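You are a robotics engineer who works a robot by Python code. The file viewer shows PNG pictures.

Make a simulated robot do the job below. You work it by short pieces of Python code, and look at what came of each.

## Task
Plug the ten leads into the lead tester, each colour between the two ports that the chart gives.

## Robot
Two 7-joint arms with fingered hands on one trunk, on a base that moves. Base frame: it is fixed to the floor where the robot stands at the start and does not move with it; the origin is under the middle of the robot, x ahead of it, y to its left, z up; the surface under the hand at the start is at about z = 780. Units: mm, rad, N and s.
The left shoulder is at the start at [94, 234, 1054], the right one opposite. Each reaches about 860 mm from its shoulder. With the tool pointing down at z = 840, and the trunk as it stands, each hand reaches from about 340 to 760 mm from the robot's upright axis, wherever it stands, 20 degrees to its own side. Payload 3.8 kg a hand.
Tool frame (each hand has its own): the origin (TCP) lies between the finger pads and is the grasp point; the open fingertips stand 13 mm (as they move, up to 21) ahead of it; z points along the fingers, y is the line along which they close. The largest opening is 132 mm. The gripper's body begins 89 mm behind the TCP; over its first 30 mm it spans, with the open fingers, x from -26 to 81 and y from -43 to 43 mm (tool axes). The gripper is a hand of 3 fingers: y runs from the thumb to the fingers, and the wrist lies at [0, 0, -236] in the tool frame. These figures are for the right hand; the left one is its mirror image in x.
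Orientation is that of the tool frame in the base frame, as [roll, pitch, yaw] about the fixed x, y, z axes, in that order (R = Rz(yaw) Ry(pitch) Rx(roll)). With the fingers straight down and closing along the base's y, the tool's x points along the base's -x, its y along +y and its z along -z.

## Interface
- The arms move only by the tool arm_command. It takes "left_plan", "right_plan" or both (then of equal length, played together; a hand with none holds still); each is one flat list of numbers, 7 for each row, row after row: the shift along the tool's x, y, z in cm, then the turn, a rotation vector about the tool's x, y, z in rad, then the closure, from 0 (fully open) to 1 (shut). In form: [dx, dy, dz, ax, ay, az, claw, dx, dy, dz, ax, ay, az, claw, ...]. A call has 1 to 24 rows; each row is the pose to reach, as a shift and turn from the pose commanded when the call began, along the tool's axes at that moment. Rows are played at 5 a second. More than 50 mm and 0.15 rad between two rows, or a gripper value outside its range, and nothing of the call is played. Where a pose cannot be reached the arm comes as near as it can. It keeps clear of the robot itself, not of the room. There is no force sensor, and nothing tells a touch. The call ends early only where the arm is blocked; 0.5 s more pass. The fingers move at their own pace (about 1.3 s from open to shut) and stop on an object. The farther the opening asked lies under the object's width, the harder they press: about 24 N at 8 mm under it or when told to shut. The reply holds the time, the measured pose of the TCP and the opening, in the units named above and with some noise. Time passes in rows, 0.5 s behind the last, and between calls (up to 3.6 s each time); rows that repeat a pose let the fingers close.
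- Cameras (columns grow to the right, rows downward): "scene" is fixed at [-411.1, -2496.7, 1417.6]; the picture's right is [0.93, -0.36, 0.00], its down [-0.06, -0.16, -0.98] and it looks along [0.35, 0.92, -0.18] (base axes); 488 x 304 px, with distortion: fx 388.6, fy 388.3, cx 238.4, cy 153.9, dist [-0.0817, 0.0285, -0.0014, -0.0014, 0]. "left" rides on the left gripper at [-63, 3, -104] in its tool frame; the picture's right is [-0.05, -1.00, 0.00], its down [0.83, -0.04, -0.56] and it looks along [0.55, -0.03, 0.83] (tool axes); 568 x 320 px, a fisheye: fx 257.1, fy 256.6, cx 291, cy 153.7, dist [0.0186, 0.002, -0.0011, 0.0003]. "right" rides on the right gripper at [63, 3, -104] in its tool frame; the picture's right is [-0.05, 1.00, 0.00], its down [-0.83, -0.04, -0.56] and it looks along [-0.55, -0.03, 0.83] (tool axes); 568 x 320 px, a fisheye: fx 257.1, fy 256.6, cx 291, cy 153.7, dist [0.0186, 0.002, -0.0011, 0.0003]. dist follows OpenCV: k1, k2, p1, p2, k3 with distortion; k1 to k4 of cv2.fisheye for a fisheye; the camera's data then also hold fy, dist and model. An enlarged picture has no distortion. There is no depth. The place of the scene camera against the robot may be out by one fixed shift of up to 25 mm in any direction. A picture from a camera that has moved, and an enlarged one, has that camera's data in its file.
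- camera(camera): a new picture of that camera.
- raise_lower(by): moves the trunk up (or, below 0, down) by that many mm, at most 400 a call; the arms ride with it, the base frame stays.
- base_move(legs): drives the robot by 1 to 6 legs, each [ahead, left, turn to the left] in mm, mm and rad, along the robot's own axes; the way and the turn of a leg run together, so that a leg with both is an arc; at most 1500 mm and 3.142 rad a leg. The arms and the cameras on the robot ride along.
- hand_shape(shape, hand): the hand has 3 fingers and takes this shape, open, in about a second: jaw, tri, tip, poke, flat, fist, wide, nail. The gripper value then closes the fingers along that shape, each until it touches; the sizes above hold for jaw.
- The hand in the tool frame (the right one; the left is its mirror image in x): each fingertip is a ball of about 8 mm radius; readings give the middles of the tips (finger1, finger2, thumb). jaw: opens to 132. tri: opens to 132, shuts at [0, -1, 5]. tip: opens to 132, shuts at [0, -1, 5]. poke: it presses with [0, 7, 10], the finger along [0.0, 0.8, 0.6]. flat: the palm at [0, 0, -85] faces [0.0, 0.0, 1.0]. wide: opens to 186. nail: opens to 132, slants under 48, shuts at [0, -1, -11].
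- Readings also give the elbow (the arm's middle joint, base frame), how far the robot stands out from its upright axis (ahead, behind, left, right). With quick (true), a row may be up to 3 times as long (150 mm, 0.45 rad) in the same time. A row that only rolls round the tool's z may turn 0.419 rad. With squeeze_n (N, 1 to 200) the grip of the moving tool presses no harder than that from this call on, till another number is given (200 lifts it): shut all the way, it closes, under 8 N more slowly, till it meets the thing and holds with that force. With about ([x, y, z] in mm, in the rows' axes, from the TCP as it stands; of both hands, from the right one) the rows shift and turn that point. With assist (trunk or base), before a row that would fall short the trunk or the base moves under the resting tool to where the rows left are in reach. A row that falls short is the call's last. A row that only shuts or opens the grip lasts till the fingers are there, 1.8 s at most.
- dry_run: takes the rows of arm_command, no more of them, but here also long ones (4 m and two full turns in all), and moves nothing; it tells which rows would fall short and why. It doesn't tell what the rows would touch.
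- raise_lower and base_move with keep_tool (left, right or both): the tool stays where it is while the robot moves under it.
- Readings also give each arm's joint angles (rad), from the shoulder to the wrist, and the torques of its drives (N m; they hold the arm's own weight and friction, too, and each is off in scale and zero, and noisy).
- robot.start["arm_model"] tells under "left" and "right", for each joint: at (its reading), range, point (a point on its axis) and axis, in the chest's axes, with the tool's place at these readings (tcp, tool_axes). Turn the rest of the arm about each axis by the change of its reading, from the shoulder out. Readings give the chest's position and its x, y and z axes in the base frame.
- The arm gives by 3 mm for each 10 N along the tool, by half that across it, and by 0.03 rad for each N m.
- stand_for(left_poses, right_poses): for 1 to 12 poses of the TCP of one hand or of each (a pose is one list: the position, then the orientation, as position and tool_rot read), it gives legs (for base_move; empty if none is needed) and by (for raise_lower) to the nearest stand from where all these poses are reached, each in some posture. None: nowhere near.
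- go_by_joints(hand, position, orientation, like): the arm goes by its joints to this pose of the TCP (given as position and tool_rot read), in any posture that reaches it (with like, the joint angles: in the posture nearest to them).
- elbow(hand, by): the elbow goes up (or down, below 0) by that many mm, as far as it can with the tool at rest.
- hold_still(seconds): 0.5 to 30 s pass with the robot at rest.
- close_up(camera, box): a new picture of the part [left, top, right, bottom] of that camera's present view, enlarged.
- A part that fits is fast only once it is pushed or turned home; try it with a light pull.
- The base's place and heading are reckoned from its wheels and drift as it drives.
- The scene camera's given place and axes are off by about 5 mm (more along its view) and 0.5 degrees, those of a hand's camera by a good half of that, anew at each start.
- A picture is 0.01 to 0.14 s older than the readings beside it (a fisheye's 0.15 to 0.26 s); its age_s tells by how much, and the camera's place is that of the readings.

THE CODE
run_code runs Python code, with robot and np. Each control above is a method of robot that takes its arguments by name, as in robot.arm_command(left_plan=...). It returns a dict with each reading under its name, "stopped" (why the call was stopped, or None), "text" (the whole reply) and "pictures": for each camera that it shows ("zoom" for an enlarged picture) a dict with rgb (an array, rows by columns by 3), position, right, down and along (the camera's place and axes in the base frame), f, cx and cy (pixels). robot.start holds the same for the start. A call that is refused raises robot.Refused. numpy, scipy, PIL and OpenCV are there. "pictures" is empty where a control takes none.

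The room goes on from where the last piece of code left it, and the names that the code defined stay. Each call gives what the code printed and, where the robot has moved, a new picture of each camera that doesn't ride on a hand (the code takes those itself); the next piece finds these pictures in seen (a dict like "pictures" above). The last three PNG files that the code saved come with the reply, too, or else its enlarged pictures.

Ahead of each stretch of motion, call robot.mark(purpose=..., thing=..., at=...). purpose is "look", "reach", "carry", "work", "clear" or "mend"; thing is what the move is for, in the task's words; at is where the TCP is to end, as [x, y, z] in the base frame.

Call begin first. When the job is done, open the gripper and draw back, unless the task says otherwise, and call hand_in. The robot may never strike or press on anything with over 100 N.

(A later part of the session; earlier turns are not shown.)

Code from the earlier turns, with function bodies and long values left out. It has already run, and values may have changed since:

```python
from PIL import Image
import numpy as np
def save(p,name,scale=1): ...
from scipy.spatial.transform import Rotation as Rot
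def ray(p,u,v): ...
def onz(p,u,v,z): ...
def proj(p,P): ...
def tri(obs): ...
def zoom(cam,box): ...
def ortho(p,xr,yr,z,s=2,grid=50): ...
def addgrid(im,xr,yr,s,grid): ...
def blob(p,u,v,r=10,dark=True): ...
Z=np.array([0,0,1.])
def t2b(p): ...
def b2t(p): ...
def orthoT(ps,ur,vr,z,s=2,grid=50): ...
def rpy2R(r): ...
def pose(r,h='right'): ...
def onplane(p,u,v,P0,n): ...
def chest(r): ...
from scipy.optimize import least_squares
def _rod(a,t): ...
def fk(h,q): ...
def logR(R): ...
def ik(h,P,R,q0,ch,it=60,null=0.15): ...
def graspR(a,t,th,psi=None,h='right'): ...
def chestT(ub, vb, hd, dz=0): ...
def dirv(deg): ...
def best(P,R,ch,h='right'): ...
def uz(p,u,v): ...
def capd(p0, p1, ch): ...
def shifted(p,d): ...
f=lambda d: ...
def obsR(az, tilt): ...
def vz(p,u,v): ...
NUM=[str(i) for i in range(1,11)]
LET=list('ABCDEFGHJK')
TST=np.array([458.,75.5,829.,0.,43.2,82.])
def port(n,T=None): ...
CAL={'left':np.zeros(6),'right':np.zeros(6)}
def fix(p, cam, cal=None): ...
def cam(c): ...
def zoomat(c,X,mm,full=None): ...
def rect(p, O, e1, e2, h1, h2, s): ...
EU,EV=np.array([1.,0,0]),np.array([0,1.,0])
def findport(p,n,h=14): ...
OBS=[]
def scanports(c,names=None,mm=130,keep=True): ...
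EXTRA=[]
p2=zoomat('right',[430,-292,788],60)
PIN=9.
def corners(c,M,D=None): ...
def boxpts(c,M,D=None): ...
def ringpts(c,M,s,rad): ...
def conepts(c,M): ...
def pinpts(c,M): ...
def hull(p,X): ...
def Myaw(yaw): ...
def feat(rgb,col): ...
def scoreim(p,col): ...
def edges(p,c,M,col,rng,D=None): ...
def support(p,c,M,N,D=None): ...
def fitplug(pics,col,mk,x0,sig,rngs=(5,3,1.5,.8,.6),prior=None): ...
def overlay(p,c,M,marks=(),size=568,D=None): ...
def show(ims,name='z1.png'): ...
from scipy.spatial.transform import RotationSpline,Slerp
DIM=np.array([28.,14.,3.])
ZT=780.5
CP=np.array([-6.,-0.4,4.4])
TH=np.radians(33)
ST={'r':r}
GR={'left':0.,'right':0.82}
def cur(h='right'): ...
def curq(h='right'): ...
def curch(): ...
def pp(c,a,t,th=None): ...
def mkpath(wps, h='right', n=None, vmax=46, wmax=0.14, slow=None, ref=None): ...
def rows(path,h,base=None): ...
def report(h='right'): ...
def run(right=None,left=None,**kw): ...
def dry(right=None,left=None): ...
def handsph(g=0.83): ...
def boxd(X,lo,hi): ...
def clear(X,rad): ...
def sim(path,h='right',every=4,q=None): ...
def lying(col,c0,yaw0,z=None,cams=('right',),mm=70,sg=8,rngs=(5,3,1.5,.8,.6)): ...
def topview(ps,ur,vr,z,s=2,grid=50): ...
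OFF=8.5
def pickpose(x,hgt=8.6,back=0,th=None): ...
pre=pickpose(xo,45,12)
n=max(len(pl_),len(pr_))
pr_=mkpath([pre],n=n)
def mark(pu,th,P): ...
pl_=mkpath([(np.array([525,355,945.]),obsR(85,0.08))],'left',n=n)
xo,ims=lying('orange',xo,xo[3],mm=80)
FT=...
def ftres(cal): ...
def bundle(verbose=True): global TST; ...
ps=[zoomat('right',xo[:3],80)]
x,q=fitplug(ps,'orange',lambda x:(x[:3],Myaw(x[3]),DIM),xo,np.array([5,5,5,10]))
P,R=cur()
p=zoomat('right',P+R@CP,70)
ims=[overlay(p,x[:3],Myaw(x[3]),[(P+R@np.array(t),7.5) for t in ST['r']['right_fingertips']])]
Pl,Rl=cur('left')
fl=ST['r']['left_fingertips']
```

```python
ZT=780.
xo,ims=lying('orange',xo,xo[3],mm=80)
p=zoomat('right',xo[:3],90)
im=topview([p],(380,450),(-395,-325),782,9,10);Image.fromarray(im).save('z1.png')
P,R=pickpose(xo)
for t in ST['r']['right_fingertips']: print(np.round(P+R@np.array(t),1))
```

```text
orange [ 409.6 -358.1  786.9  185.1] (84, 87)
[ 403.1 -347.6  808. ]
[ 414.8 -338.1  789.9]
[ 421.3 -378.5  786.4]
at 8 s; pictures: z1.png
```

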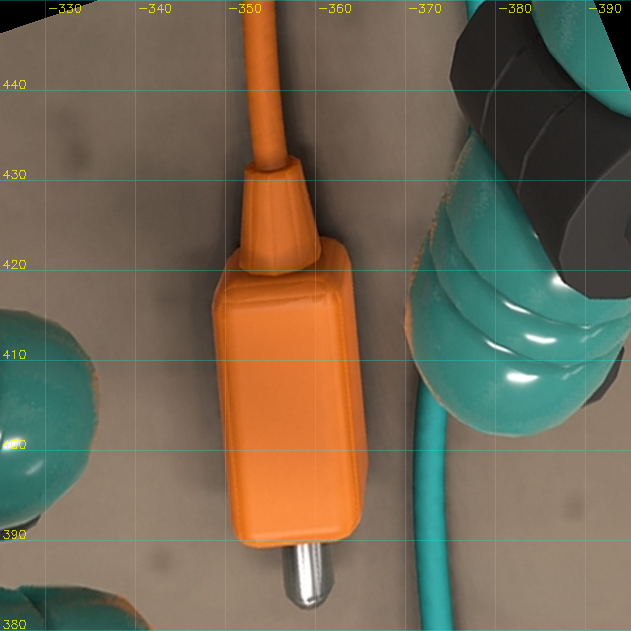

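```python
P1,R1=pickpose(xo,12.8,-4);nrm=np.cross(Z,dirv(xo[3]))*-1
print(nrm)
pth=mkpath([(P1+Z*10,R1,.85),(P1,R1,.85)],slow=3)
pth+=[(P1+nrm*k,R1,.85) for k in(3,7,11,12)]
mark('reach','orange lead',P1+nrm*12)
run(pth)
x2,ims=lying('orange',xo[:3]+nrm*8,xo[3],mm=70)
P,R=cur();show(ims+[overlay(zoomat('left',P+R@CP,120),None,None)])
```

```text
[-0.08847908  0.99607803 -0.        ]
right t 10.4 pinch [ 414.4 -344.5  793.3] w 20.9 q [ 2.05  1.16 -2.04  1.32 -0.88  1.92  1.49] el [ 375. -409. 1088.] stopped None
orange [ 408.9 -350.2  786.   183.9] (78, 87)
at 10 s; pictures: scene, z1.png
```

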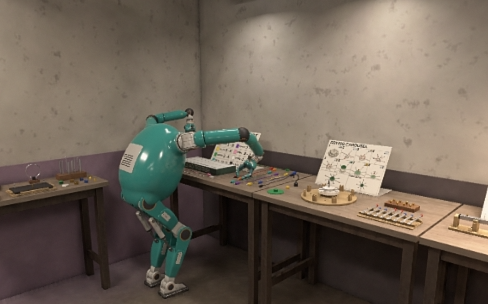

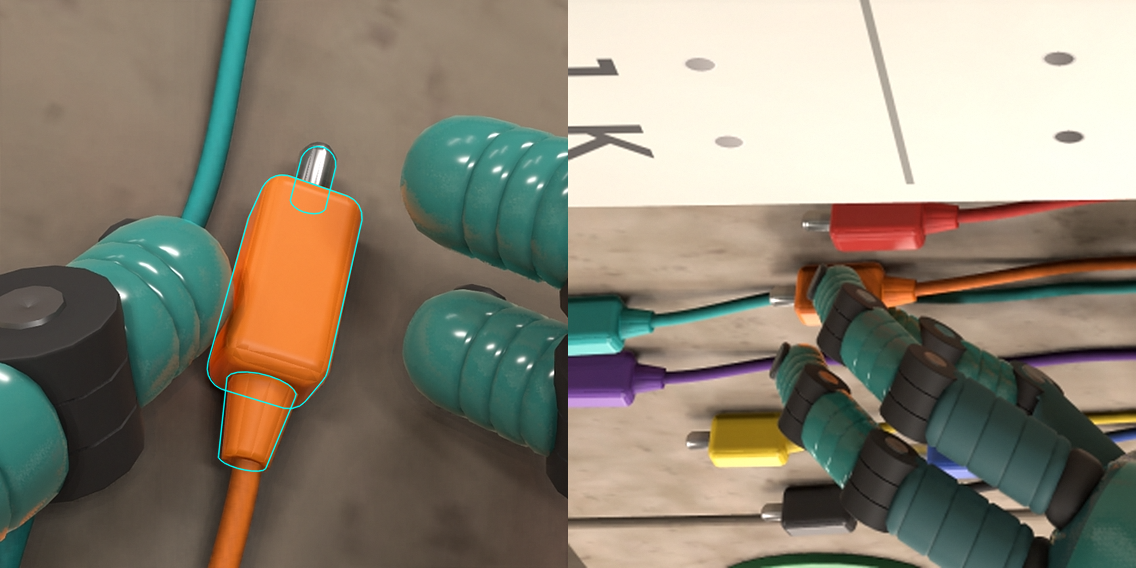

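```python
pa=fix(p2,'right');pb=zoomat('right',[427,-291,787],70);pc=zoomat('left',[427,-291,787],70)
for ps in([pa,pb],[pa],[pb],[pa,pb,pc]):
    x,q=fitplug(ps,'red',lambda x:(x[:3],Myaw(x[3]),DIM),np.array([427,-291,787,182.]),np.array([5,5,5,10]));print(np.round(x,2),q)
show([overlay(p,x[:3],Myaw(x[3]),size=400) for p in ps]);print(ST['r']['right_fingertips'])
```

```text
[ 426.76 -290.37  787.41  181.91] (109, 120)
[ 426.71 -291.46  783.98  182.17] (91, 91)
[ 425.11 -284.03  775.59  181.89] (31, 41)
[ 426.92 -290.34  787.7   181.95] (130, 161)
[[11.7, 17.9, 5.4], [-11.1, 18.2, 5.3], [-0.5, -19.0, 3.7]]
at 10 s; pictures: z1.png
```

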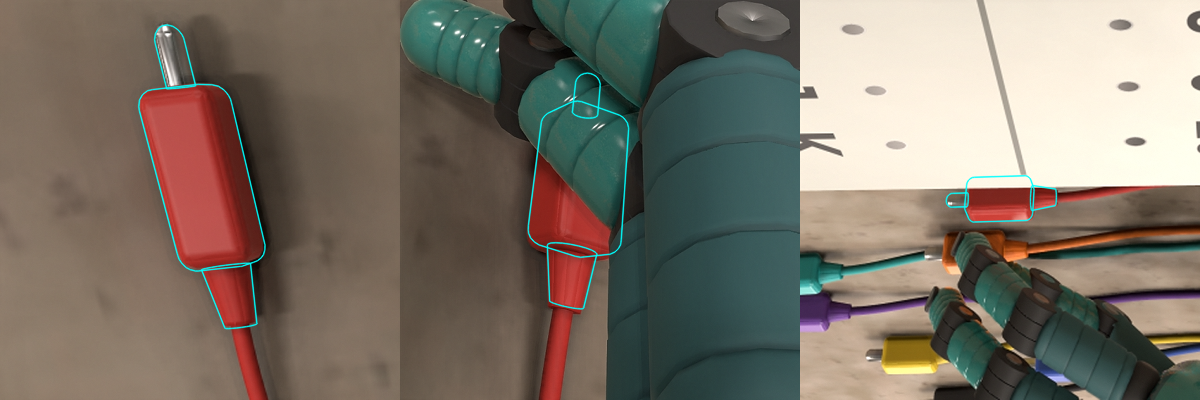

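```python
DIM=np.array([27.7,13.9,3.]);ZT=780.2
xo,ims=lying('orange',x2,x2[3],mm=70)
P1,R1=pickpose(xo,8.5)
pth=[(P1+nrm*3.5+Z*3,R1,.85),(P1+nrm*3+Z*1.2,R1,.85),(P1+nrm*1.5+Z*.4,R1,.88),(P1,R1,.92),(P1,R1,1)]
mark('reach','orange lead',P1);run(pth);print(ST['r']['right_fingertips'])
def inhand(col,c,M,cams=('right',),mm=75,sig=(2,2,2,.12,.12,.12),rngs=(3,1.5,.8,.6)):
    ps=[zoomat(k,c+M[:,0]*3,mm) for k in cams]
    mk=lambda x:(c+M@x[:3],M@Rot.from_rotvec(x[3:]).as_matrix(),DIM)
    x,q=fitplug(ps,col,mk,np.zeros(6),np.array(sig,float),rngs);c2,M2,_=mk(x)
    print(col,'shift(a,side,top)',np.round(x[:3],1),'rot deg',np.round(np.degrees(x[3:]),1),q)
    return c2,M2,ps
c,M,ps=inhand('orange',xo[:3],Myaw(xo[3]));P,R=cur();HOLD=(R.T@(c-P),R.T@M);ims=[overlay(ps[0],c,M)]
mark('carry','orange lead',P1+Z*40)
run(mkpath([(P1+Z*40,R1)],vmax=16))
P,R=cur();c,M,ps=inhand('orange',P+R@HOLD[0],R@HOLD[1],('right','left'));ims+=[overlay(p,c,M) for p in ps];show(ims);print(ST['r']['right_fingertips'])
```

```text
orange [ 409.6 -350.4  787.3  183.7] (78, 87)
right t 12.0 pinch [ 418.4 -349.4  789.3] w 11.9 q [ 2.03  1.16 -2.03  1.28 -0.87  1.93  1.47] el [ 374. -410. 1083.] stopped None
[[12.2, 8.6, 4.8], [-11.7, 17.4, 4.5], [0.0, -13.1, 3.3]]
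orange shift(a,side,top) [-0.  -1.8 -0.6] rot deg [ 0.7 -0.1  2.2] (52, 58)
right t 13.5 pinch [ 418.2 -349.5  827.5] w 3.9 q [ 2.1   1.2  -2.02  1.33 -0.86  1.99  1.51] el [ 366. -420. 1101.] stopped None
orange shift(a,side,top) [-0.5  0.4 -0.1] rot deg [5.3 1.  0.7] (42, 46)
[[12.4, -5.2, 3.2], [-12.1, 12.8, 5.5], [0.2, -9.1, 2.0]]
at 14 s; pictures: scene, z1.png
```

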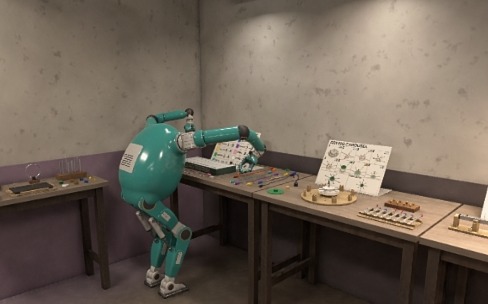

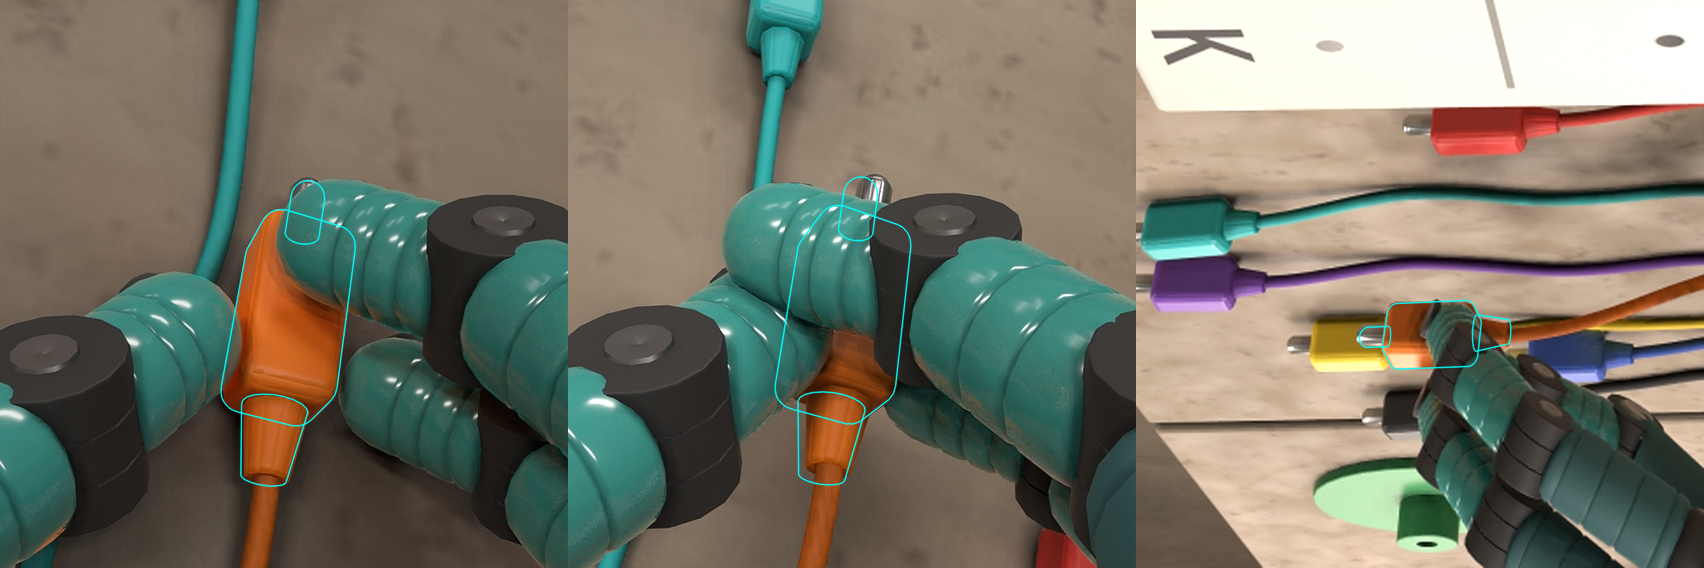

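```python
HOLD=(R.T@(c-P),R.T@M);print(HOLD[0],np.round(HOLD[1],2))
def insR(lean,pitch=90,th=None):
    d=dirv(lean);b=np.radians(pitch);return graspR(d*np.cos(b)-Z*np.sin(b),d*np.sin(b)+Z*np.cos(b),TH if th is None else th)
def W(c,lean,pitch=90,g=None):
    R=insR(lean,pitch);return (np.array(c,float)-R@CP,R) if g is None else (np.array(c,float)-R@CP,R,g)
pth=mkpath([W([400,-345,960],190,25),W([410,-270,1060],205,60),W([440,-60,1060],225,85),W([480,170,950],230,90),W(port('1')+[0,0,55],230,90)])
sim(pth,every=2);dry(pth)
```

```text
[-4.25566938  1.23589543 12.78674315] [[ 0.51  0.44  0.74]
 [ 0.15 -0.89  0.42]
 [ 0.84 -0.11 -0.53]]
1 [ 2.5   1.36 -2.25  1.6  -0.84  1.88  1.55] e0 m0.13 [ 316. -438. 1182.]
3 [ 2.75  1.56 -2.15  1.79 -0.93  1.93  1.62] e0 m0.08 [ 254. -472. 1203.]
5 [ 2.77  1.67 -1.86  1.9  -0.96  1.96  1.67] e0 m0.05 [ 227. -489. 1197.]
7 [ 2.69  1.7  -1.55  2.01 -0.98  1.89  1.7 ] e0 m0.12 [ 219. -494. 1192.]
9 [ 2.54  1.67 -1.3   2.16 -1.02  1.67  1.74] e0 m0.34 [ 231. -491. 1188.]
11 [ 2.44  1.52 -1.16  2.23 -1.12  1.46  1.81] e0 m0.28 [ 274. -466. 1193.]
13 [ 2.41  1.26 -1.13  2.19 -1.28  1.37  1.94] e0 m0.32 [ 335. -409. 1198.]
15 [ 2.37  1.   -1.19  2.12 -1.49  1.29  2.07] e0 m0.39 [ 384. -341. 1188.]
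17 [ 2.32  0.76 -1.27  2.   -1.69  1.23  2.15] e0 m0.52 [ 415. -271. 1162.]
19 [ 2.28  0.51 -1.34  1.78 -1.82  1.18  2.17] e0 m0.69 [ 428. -196. 1130.]
21 [ 2.24  0.34 -1.38  1.59 -1.9   1.14  2.15] e0 m0.73 [ 425. -145. 1101.]
22 rows; clearance {'table': (63, 0), 'tester': (36, 21), 'chart': (111, 0), 'wall': (214, 0), 'hook': (278, 0)}
every row is in reach
right fingertips at the last pose, as now bent (base frame): [[380.0, 402.0, 880.0], [360.0, 423.0, 887.0], [383.0, 412.0, 888.0]]
at 14 s; pictures: scene
```

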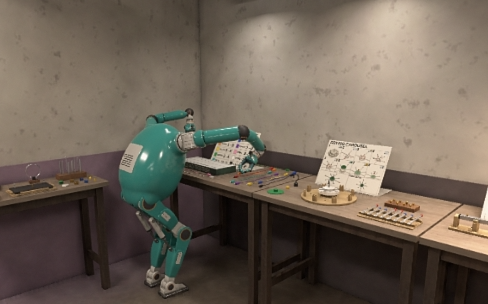

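```python
mark('carry','orange lead',W(port('1')+[0,0,22],230)[0])
pth=mkpath([W([400,-345,960],190,25),W([405,-280,1060],205,60),W([430,-120,1080],222,82)],vmax=38)
run(pth)
def sview(box=(170,110,310,200),name='s.png',k=2.2): save(zoom('scene',box),name,k)
sview();save(cam('left'),'l.png',2)
print(ST['r']['right_fingertips'])
```

```text
right t 17.0 pinch [ 429.4 -121.1 1081. ] w 4.0 q [ 2.63  1.54 -1.34  2.2  -1.07  1.42  1.76] el [ 258. -466. 1215.] stopped None
[[12.4, -5.2, 3.2], [-12.1, 12.8, 5.5], [0.2, -9.1, 2.0]]
at 17 s; pictures: scene, s.png, l.png
```

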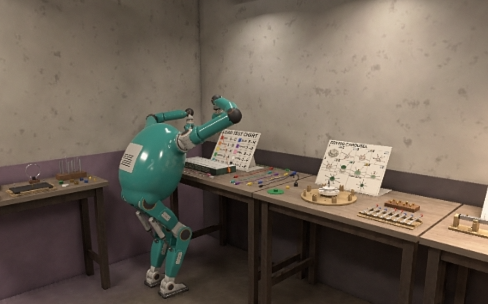

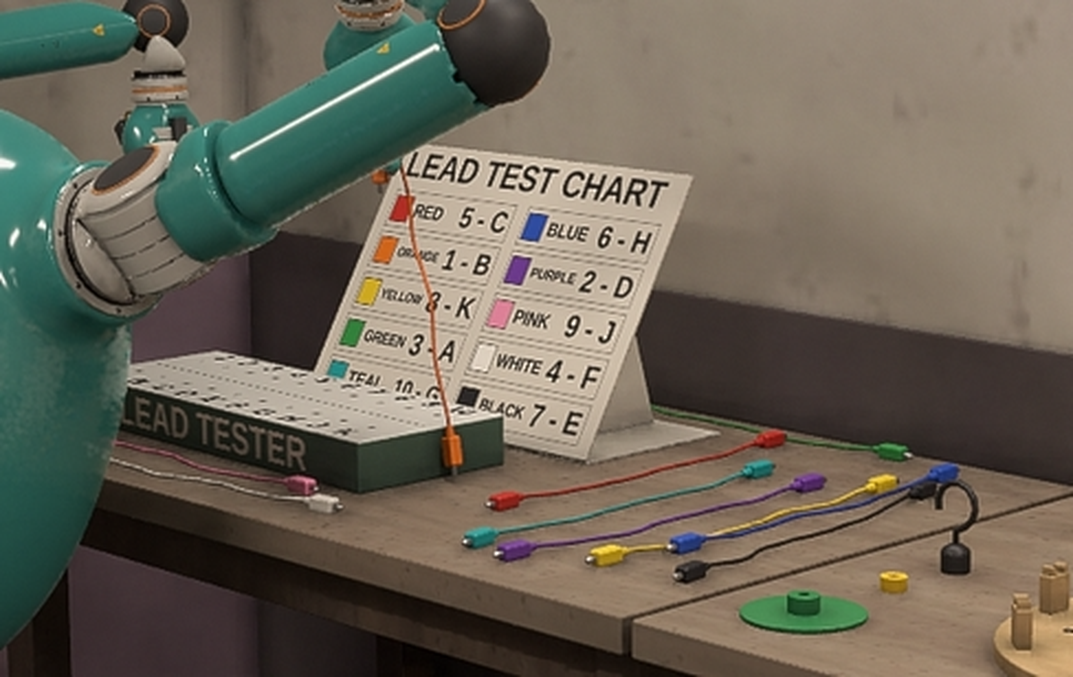

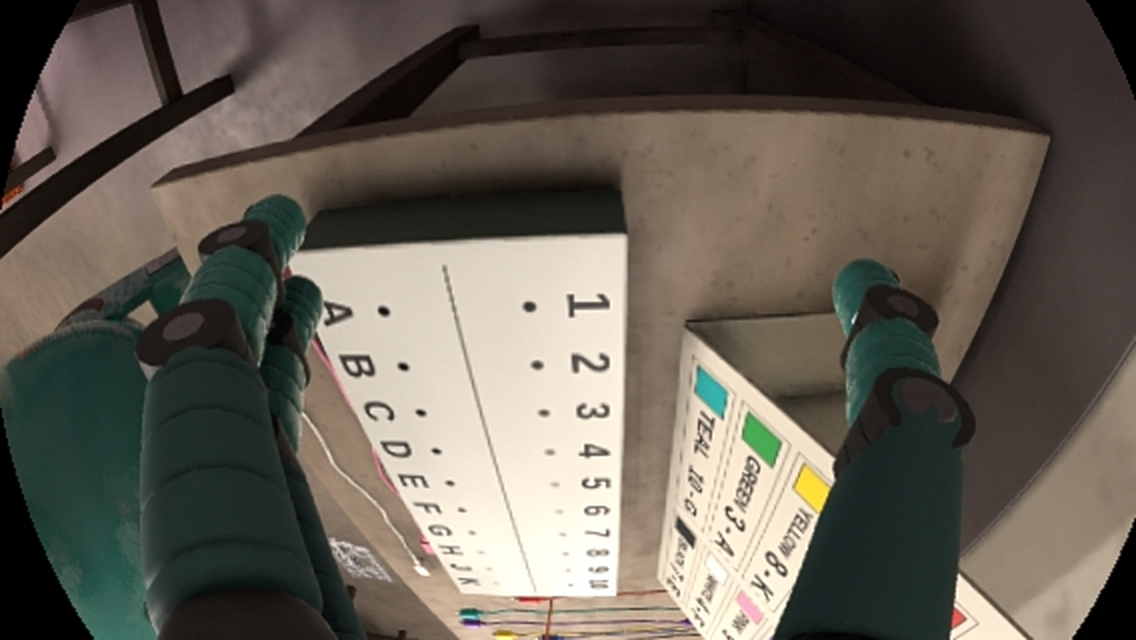

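```python
pth=mkpath([W([450,-70,1130],225,86),W([468,50,1090],228,90),W([487,190,965],230,90),W(port('1')+[0,0,50],230,90)],vmax=36,slow=5)
sim(pth,every=0);run(pth)
P,R=cur();c,M,ps=inhand('orange',P+R@HOLD[0],R@HOLD[1],('right','left'),mm=90)
mk_=[(port('1'),-3.35)]
show([overlay(p,c,M,mk_) for p in ps]);sview()
tip=c+M[:,0]*(DIM[0]/2+PIN);print('tip-port',tip-port('1'),'axis',M[:,0])
```

```text
17 rows; clearance {'table': (80, 16), 'tester': (31, 16), 'chart': (135, 16), 'wall': (326, 16), 'hook': (414, 0)}
right t 20.9 pinch [496.8 257.  882.1] w 4.0 q [ 2.4   0.35 -1.58  1.59 -1.77  0.96  2.2 ] el [ 413. -136. 1148.] stopped None
orange shift(a,side,top) [1.1 0.7 0.1] rot deg [ 4.2  2.3 -2.2] (62, 74)
tip-port [ 3.41298535  1.42856299 19.88236661] axis [ 0.0575722   0.02386501 -0.99805606]
at 21 s; pictures: scene, z1.png, s.png
```

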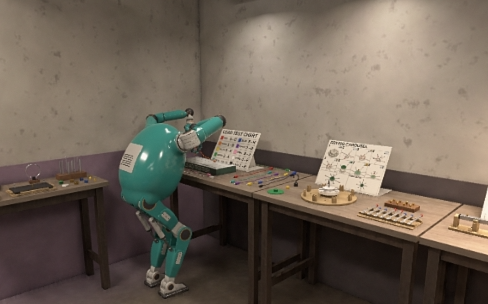

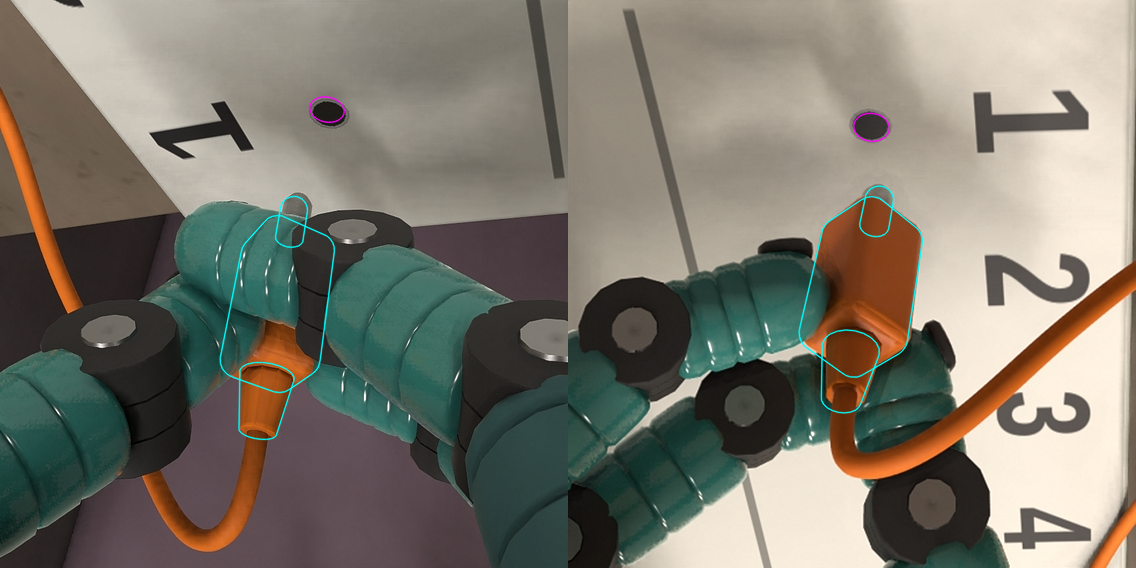

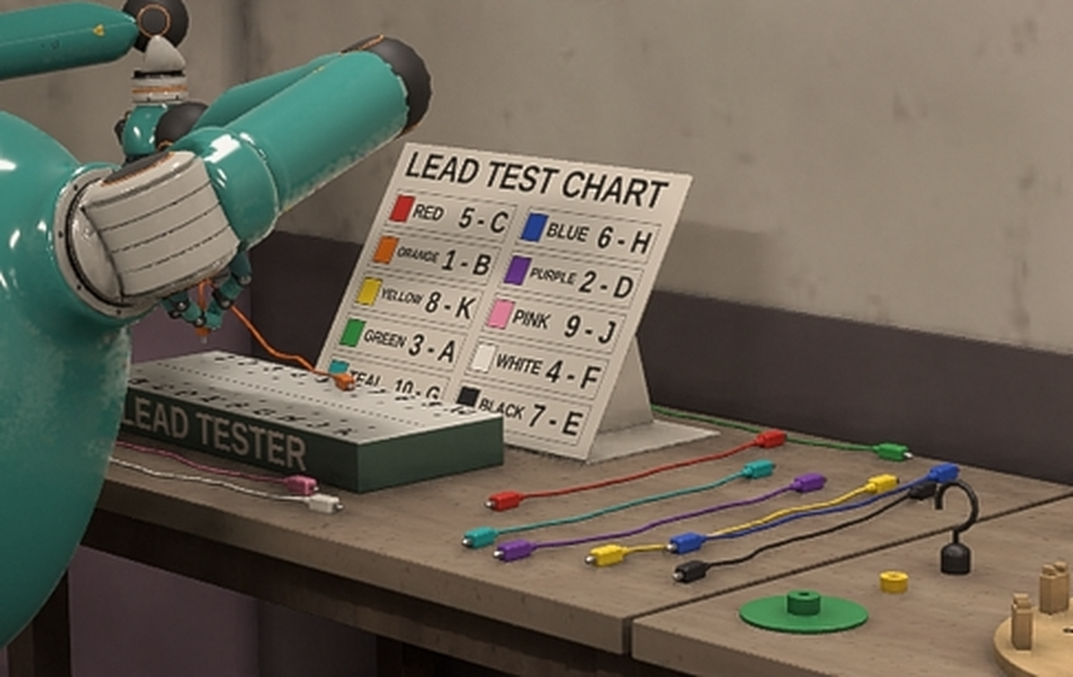

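```python
print(scanports('right',['1','2','A'],mm=60));bundle(False);print(np.round(TST,2),np.round(CAL['right'],4),np.round(CAL['left'],4))
def localize(p,ns):
    for n in ns:
        f=findport(p,n,9)
        if f:
            d=ray(p,*f[1]);e=port(n)-f[0];e-=d*(e@d)
            if np.linalg.norm(e)<3: p['position']=p['position']+e;return np.round(np.linalg.norm(e),2)
    return None
def nbrs(n): return sorted(NUM+LET,key=lambda k:np.linalg.norm(port(k)-port(n)))[:3]
def look(col,n,cams=('right','left'),mm=90,sig=(2,2,2,.1,.1,.1),rngs=(2.5,1.5,.8,.6),fit=True):
    global HOLD
    P,R=cur();c,M=P+R@HOLD[0],R@HOLD[1];ps=[zoomat(k,c+M[:,0]*12,mm) for k in cams];lo=[localize(p,nbrs(n)) for p in ps];q=None;x=np.zeros(6)
    if fit:
        mk=lambda x:(c+M@x[:3],M@Rot.from_rotvec(x[3:]).as_matrix(),DIM)
        x,q=fitplug(ps,col,mk,np.zeros(6),np.array(sig,float),rngs);c,M,_=mk(x);HOLD=(R.T@(c-P),R.T@M)
    tip=c+M[:,0]*(DIM[0]/2+PIN)
    print(col,n,'loc',lo,'d',np.round(x[:3],1),np.round(np.degrees(x[3:]),1),q,'tip-port',np.round(tip-port(n),1),'tilt',np.round(np.degrees(M[:2,0]),1))
    LAST['ps']=ps;return [overlay(p,c,M,[(port(n),-3.35)]) for p in ps]
LAST={}
def tippose(n,h,straight=True,d=(0,0)):
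    P,R=cur();a=R@HOLD[1][:,0]
    if straight: v=np.cross(a,-Z);R=Rot.from_rotvec(v/np.linalg.norm(v)*np.arcsin(np.linalg.norm(v))).as_matrix()@R
    return port(n)+[d[0],d[1],h]-R@(HOLD[0]+HOLD[1][:,0]*(DIM[0]/2+PIN)),R
look('orange','1')
run(mkpath([tippose('1',3.5)],vmax=8))
show(look('orange','1',mm=70))
```

```text
{'1': array([0.36, 1.89]), '2': array([0.4 , 2.38]), 'A': array([1.2 , 1.62])}
[455.66  69.64 830.57  -0.    42.    80.  ] [ 0.3794  0.062   0.4651  0.0009 -0.0018 -0.0001] [ 1.3087 -1.3225  5.7278 -0.0018  0.0022  0.0042]
orange 1 loc [np.float64(0.46), np.float64(0.44)] d [1.5 1.  0.4] [-0.4  0.1 -2.1] (67, 75) tip-port [ 2.9 -0.2 19. ] tilt [ 1.7 -0.3]
right t 22.2 pinch [494.7 256.6 866.1] w 4.0 q [ 2.36  0.34 -1.58  1.58 -1.77  0.94  2.2 ] el [ 416. -138. 1137.] stopped None
orange 1 loc [np.float64(1.4), None] d [-1.6  0.2 -0.1] [ 1.6  1.1 -0.8] (66, 71) tip-port [0.1 0.2 4.6] tilt [0.2 1.5]
at 22 s; pictures: scene, z1.png
```

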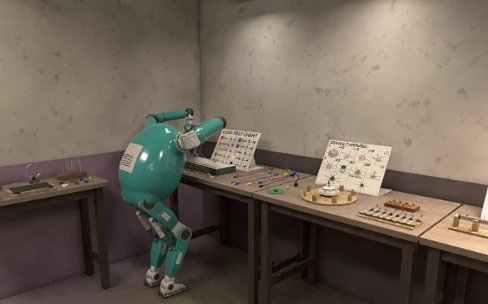

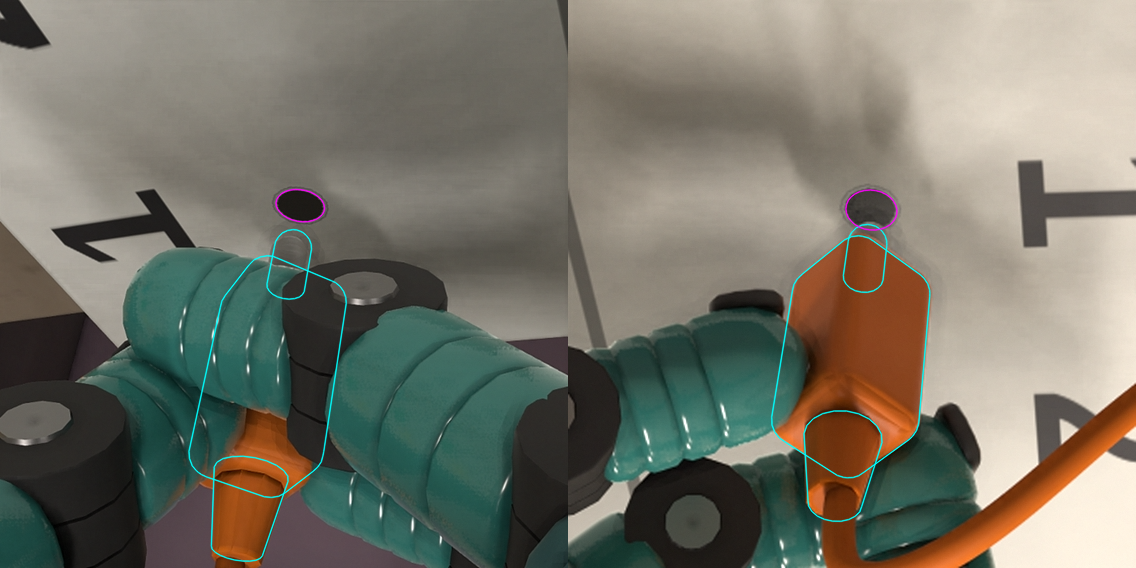

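```python
P,R=cur();tq0=np.array(ST['r']['right_joint torques'])
mark('work','orange lead',P-Z*15.6)
pth=[(P-Z*k,R,1.) for k in(3,6,9,12,14,15.6)]
run(pth);CMD=pth[-1][0];print('lag',np.round(cur()[0]-CMD,1),np.round(np.array(ST['r']['right_joint torques'])-tq0,2),ST['r']['right_fingertips'])
show(look('orange','1',mm=70))
```

```text
right t 23.9 pinch [496.1 257.9 853.7] w 4.0 q [ 2.34  0.33 -1.6   1.58 -1.81  0.92  2.22] el [ 420. -137. 1128.] stopped None
lag [1.4 1.3 3.1] [-3.71 -1.91 -3.24  0.78  0.42  0.26  0.2 ] [[11.9, -6.3, 3.5], [-11.9, 13.6, 3.9], [0.2, -9.1, 2.0]]
orange 1 loc [None, None] d [-0.3  0.3  1.7] [ 1.1 -3.   0.8] (69, 74) tip-port [-0.3 -0.8 -7.6] tilt [-1.3 -1. ]
at 24 s; pictures: scene, z1.png
```

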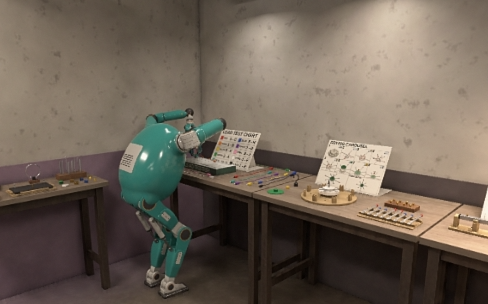

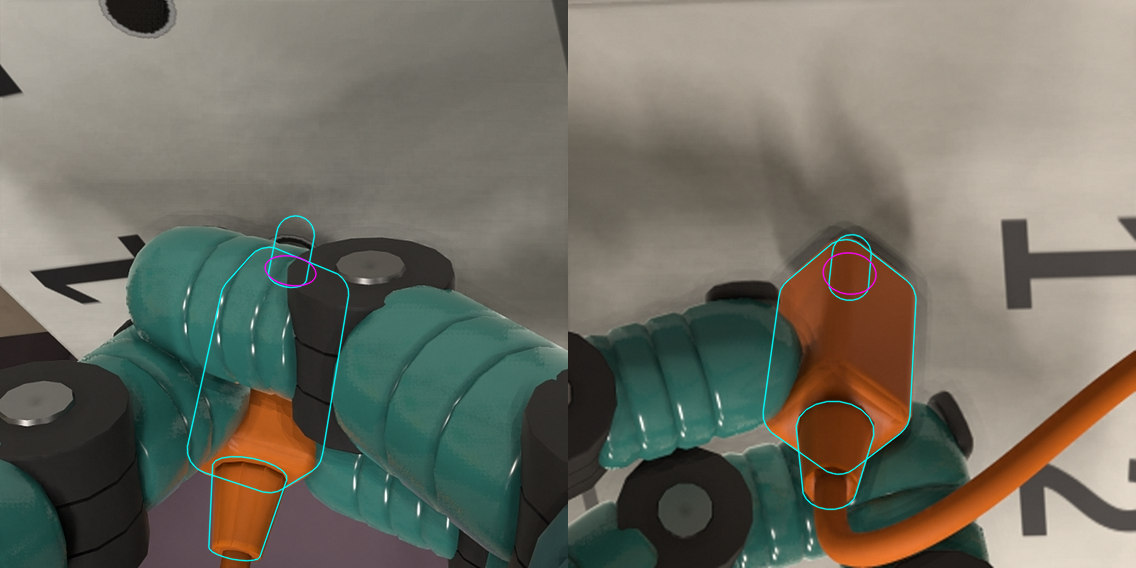

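```python
def force(tq0,h='right'):
    c_,C_=curch();p_,Rr,pts,ax=fk(h,curq(h));p_=p_+Rr@CP;J=np.cross(ax,(p_-pts)/1000)
    d=np.array(ST['r'][h+'_joint torques'])-tq0;w=1/np.array([.6,.6,.5,.4,.15,.15,.15])
    return np.round(C_@np.linalg.lstsq(J*w[:,None],-d*w,rcond=None)[0],1)
print('F on hand',force(tq0))
def rel(ds,g=None,**kw):   # shifts (table frame) from the pose now commanded
    P,R=cur();g=[GR['right']]*len(ds) if g is None else g
    return run([(P+np.array(d,float),R,k) for d,k in zip(ds,g)],**kw)
rel([-Z*1.2,-Z*2.5]);print('F on hand',force(tq0),ST['r']['right_fingertips'])
ims=look('orange','1',mm=70)
P,R=cur();pz=zoomat('left',port('1')+[-30,0,10],130);print(localize(pz,['A','2']));
c,M=P+R@HOLD[0],R@HOLD[1]
x,q=fitplug([pz],'orange',lambda x:(port('1')+Z*x[0],Rot.from_rotvec([0,0,x[1]]).as_matrix()@np.stack([-Z,np.cross(dirv(230),-Z),dirv(230)],1),DIM),np.array([15.,0]),np.array([3,.2]),(2.5,1.5,.8));print(x,q)
show(ims)
```

```text
F on hand [-1.4 -2.6  9.3]
right t 24.5 pinch [495.8 257.6 853.2] w 4.0 q [ 2.34  0.33 -1.6   1.58 -1.82  0.92  2.22] el [ 416. -136. 1127.] stopped None
F on hand [-0.9 -1.8  9.2] [[11.9, -6.3, 3.5], [-12.2, 12.2, 4.4], [0.2, -9.1, 2.0]]
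orange 1 loc [None, None] d [-0.3 -1.6 -1.5] [-0.1  0.3 -0.4] (69, 76) tip-port [-0.3  1.2 -7.8] tilt [-1.2 -0.4]
1.28
[15.04547812 -0.20269447] (16, 60)
at 24 s; pictures: scene, z1.png
```

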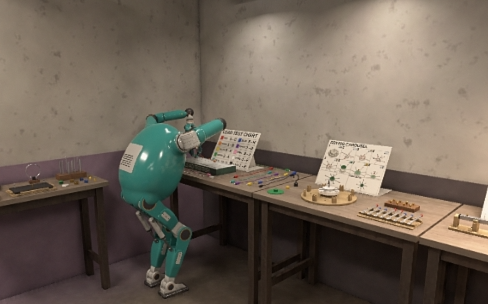

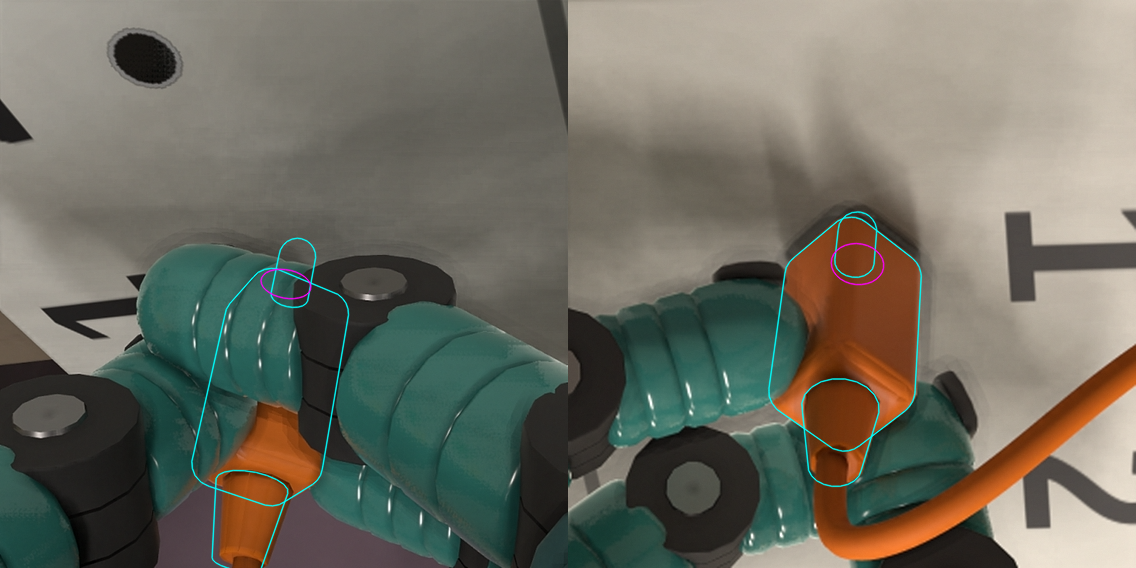

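```python
def camfix(c,n,k=6,mm=150):
    # per-pose correction of a camera from the ports it sees near port n; returns a function that corrects pictures
    full=cam(c);ns=sorted(NUM+LET,key=lambda j:np.linalg.norm(port(j)-port(n)))[:k];ob=[];pics=[]
    for j in ns:
        d=port(j)-full['position'];d/=np.linalg.norm(d);uv=proj(full,port(j))
        if d@full['along']<0.5 or not(-20<uv[0]<590 and -60<uv[1]<335): continue
        f=None;seenp=False
        for p in pics:
            if rect(p,port(j),-EV,EU,9,9,1)[1].all(): seenp=True;f=findport(p,j,9);break
        if not seenp: p=zoomat(c,port(j),mm,full);pics.append(p);f=findport(p,j,9)
        if f: ob.append((p,j,f[1]))
    if not ob: return (lambda p:p),0,0
    def f(x): return np.concatenate([np.cross(ray(q,*uv),port(j)-q['position'])/.12 for p,j,uv in ob for q in[fix(p,c,CAL[c]+x)]]+[x/np.array([1,1,1,.002,.002,.002])])
    s=least_squares(f,np.zeros(6),loss='soft_l1',x_scale=[1,1,1,.003,.003,.003]);x=s.x
    return (lambda p:fix(p,c,CAL[c]+x)),len(ob),np.round(np.linalg.norm(x[:3]),1)
def seated(col,n,M0,cams=('left',),h0=14.5):
    ps=[]
    for k in cams:
        g,no,e=camfix(k,n);ps.append(g(zoomat(k,port(n)+Z*14,70)));print(k,no,e,end='; ')
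    def mk(x): M=Rot.from_rotvec(x[1:]).as_matrix()@M0;return port(n)-M[:,0]*x[0],M,DIM
    x,q=fitplug(ps,col,mk,np.array([h0,0,0,0]),np.array([3,.03,.03,.2]),(2.5,1.5,.8,.6));c,M,_=mk(x)
    print(col,n,'gap %.2f'%(x[0]-DIM[0]/2),'tilt',np.round(np.degrees(M[:2,0]),1),q);return [overlay(p,c,M,[(port(n),-3.35)]) for p in ps]
show(seated('orange','1',M,('left','right')));print(ST['r']['chest position'],ST['r']['robot x, y, heading'])
```

```text
left 1 1.0; right 4 2.7; orange 1 gap 0.94 tilt [-4.3 -2.6] (52, 78)
[58.7, 36.2, 1048.3] [18.1, 18.9, 0.363]
at 24 s; pictures: z1.png
```

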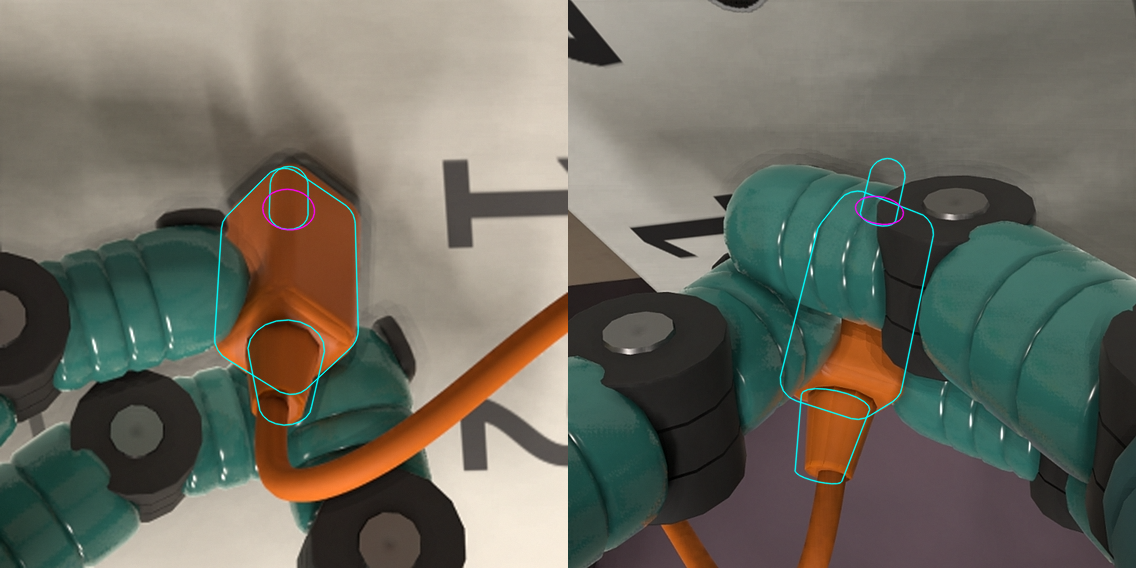

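```python
mark('work','orange lead',cur()[0]+Z*1)
rel([Z*2,Z*3.5]);print('F',force(tq0))
show(seated('orange','1',M,('left',)))
```

```text
right t 25.0 pinch [495.8 257.6 853.4] w 4.0 q [ 2.34  0.33 -1.6   1.58 -1.81  0.92  2.22] el [ 419. -139. 1132.] stopped None
F [-0.1 -1.7  5.6]
left 1 1.0; orange 1 gap -0.42 tilt [-3.3 -0.1] (48, 65)
at 25 s; pictures: scene, z1.png
```

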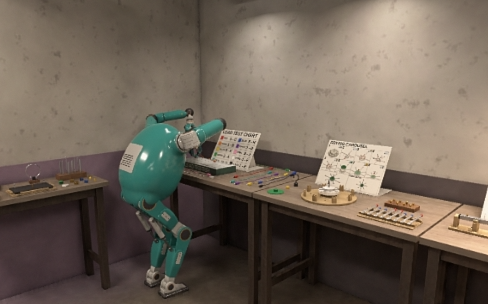

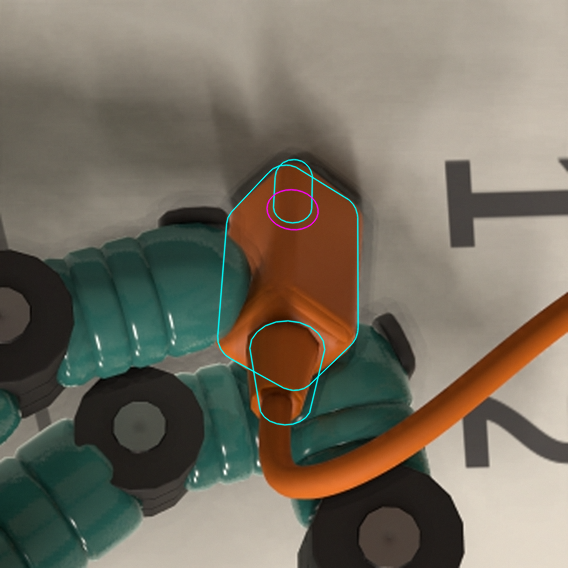

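```python
rel([Z*2,Z*4]);print('F',force(tq0),ST['r']['right_fingertips'])
show(seated('orange','1',M,('left',)))
```

```text
right t 25.8 pinch [495.6 258.3 854.3] w 3.4 q [ 2.34  0.33 -1.6   1.58 -1.8   0.92  2.22] el [ 417. -136. 1131.] stopped None
F [-0.9 -1.5 -1.1] [[11.9, -6.3, 3.5], [-11.6, 12.9, 3.8], [-0.3, -9.6, 0.8]]
left 1 1.5; orange 1 gap -0.57 tilt [-1.1 -0.9] (64, 65)
at 26 s; pictures: scene, z1.png
```

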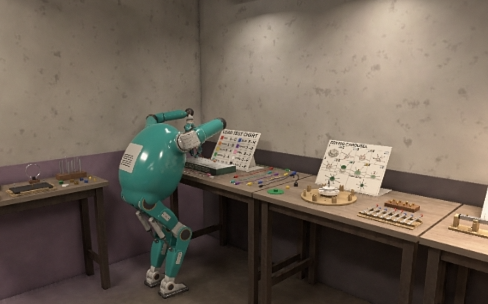

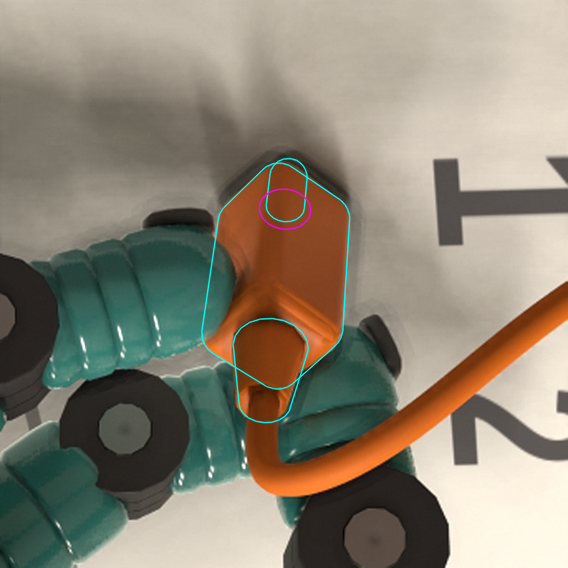

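```python
rel([Z*1.6]);print('F',force(tq0),ST['r']['right_fingertips'])
show(seated('orange','1',M,('left',)))
```

```text
right t 26.1 pinch [495.5 258.1 854.7] w 3.5 q [ 2.34  0.33 -1.6   1.58 -1.8   0.92  2.22] el [ 417. -136. 1131.] stopped None
F [ 0.7  0.7 -5.1] [[11.9, -6.3, 3.5], [-11.6, 12.9, 3.8], [-0.3, -9.6, 0.8]]
left 1 1.4; orange 1 gap -0.62 tilt [-1.2 -0.7] (63, 64)
at 26 s; pictures: scene, z1.png
```

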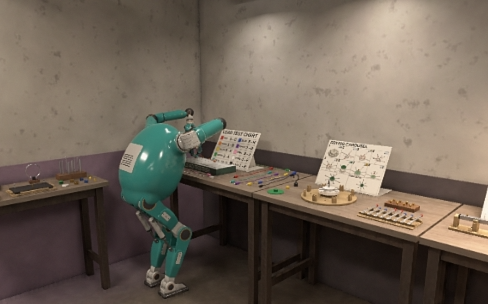

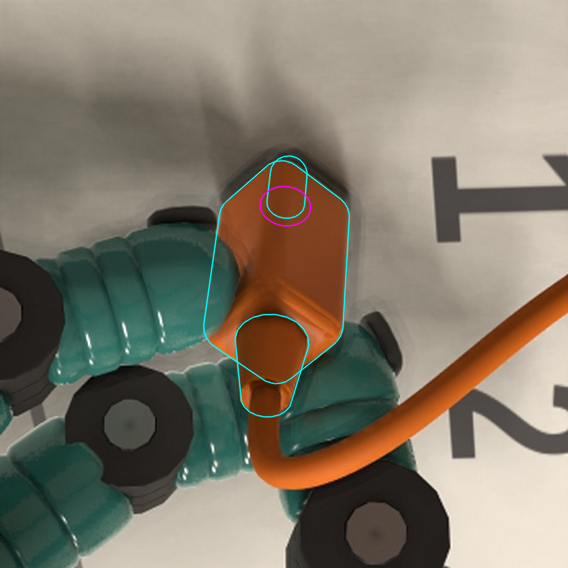

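```python
pl=cam('left');pz=zoomat('left',[500,60,837],260,pl)
Image.fromarray(np.hstack([topview([pl,pz],(340,600),(-170,320),837,2.2)])).save('z1.png')
```

```text
at 26 s; pictures: z1.png
```

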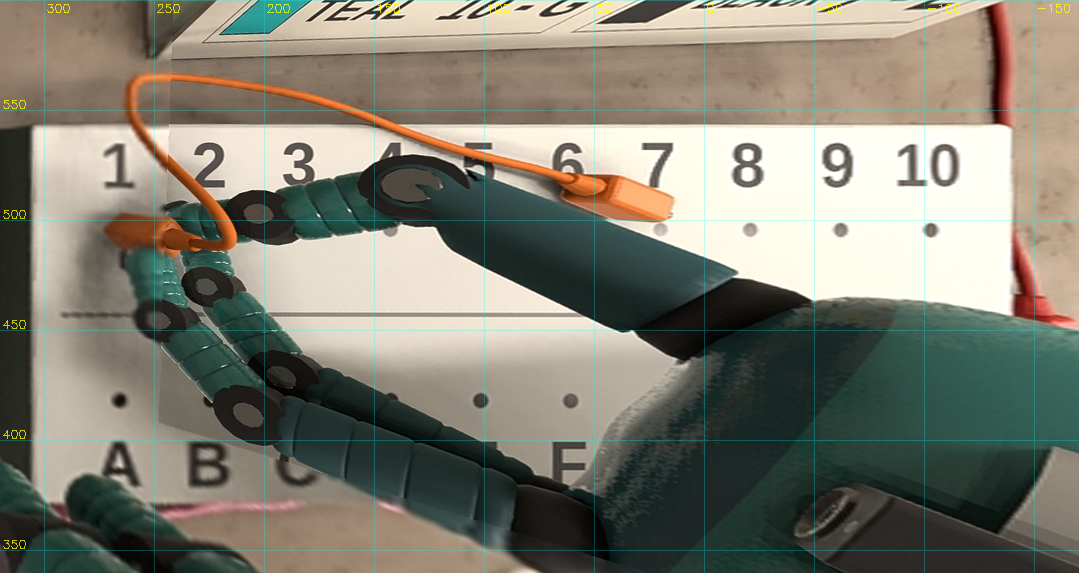

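```python
x2,ims=lying('orange',[511,40],255,z=TST[2]+7,cams=('left',),mm=90,sg=12,rngs=(8,5,3,1.5,.8));show(ims)
P,R=cur();pc_=P+R@CP
pre=pickpose(x2,40,10)
Rmid=Slerp([0,1],Rot.from_matrix([R,pre[1]]))(.5).as_matrix()
pth=mkpath([(P+Z*35+dirv(230)*35,R),(np.array([490,110,930])-Rmid@CP,Rmid),pre])
sim(pth,every=2);dry(pth+[(*pickpose(x2),1)])
```

```text
orange [510.4  40.7 837.5 249.7] (84, 88)
1 [ 2.37  0.48 -1.5   1.76 -1.75  1.05  2.22] e0 m0.60 [ 421. -179. 1154.]
3 [ 2.4   0.5  -1.44  1.62 -1.43  1.28  1.88] e0 m0.57 [ 417. -185. 1167.]
5 [ 2.44  0.43 -1.47  1.39 -1.24  1.53  1.63] e0 m0.48 [ 410. -159. 1174.]
7 [ 2.55  0.29 -1.71  1.1  -0.99  1.7   1.38] e0 m0.31 [ 390. -110. 1190.]
9 [ 2.61  0.03 -2.15  0.73 -0.67  1.87  1.03] e0 m0.13 [ 360.  -39. 1169.]
10 [ 2.52 -0.16 -2.45  0.41 -0.52  2.01  0.83] e21 m0.00 [ 349.   -4. 1115.]
11 [ 2.49 -0.19 -2.56  0.41 -0.47  1.98  0.78] e53 m0.00 [ 348.   -0. 1102.]
12 [ 2.44 -0.21 -2.56  0.41 -0.52  1.94  0.76] e99 m0.00 [ 349.    1. 1086.]
13 [ 2.42 -0.22 -2.56  0.41 -0.54  1.93  0.76] e117 m0.00 [ 349.    1. 1077.]
14 rows; clearance {'table': (73, 0), 'tester': (23, 0), 'chart': (66, 13), 'wall': (235, 13), 'hook': (515, 2)}
right hand would fall short: row 12, 13, 14, 15 (row 12: joint 3, 6 at its end (1 is at the shoulder); short by 14.0 mm and 0.14 rad; no clear posture reaches the last pose from here; it does with the base 71.0 mm ahead and 71.0 to the left; it does with the tool turned by [0.209, -0.262, 0.401] rad about the base axes; with assist the robot looks for a place from which the rows are in reach)
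right fingertips at the last pose, as now bent (base frame): [[475.0, 222.0, 852.0], [448.0, 229.0, 839.0], [474.0, 230.0, 842.0]]
at 26 s; pictures: scene, z1.png
```

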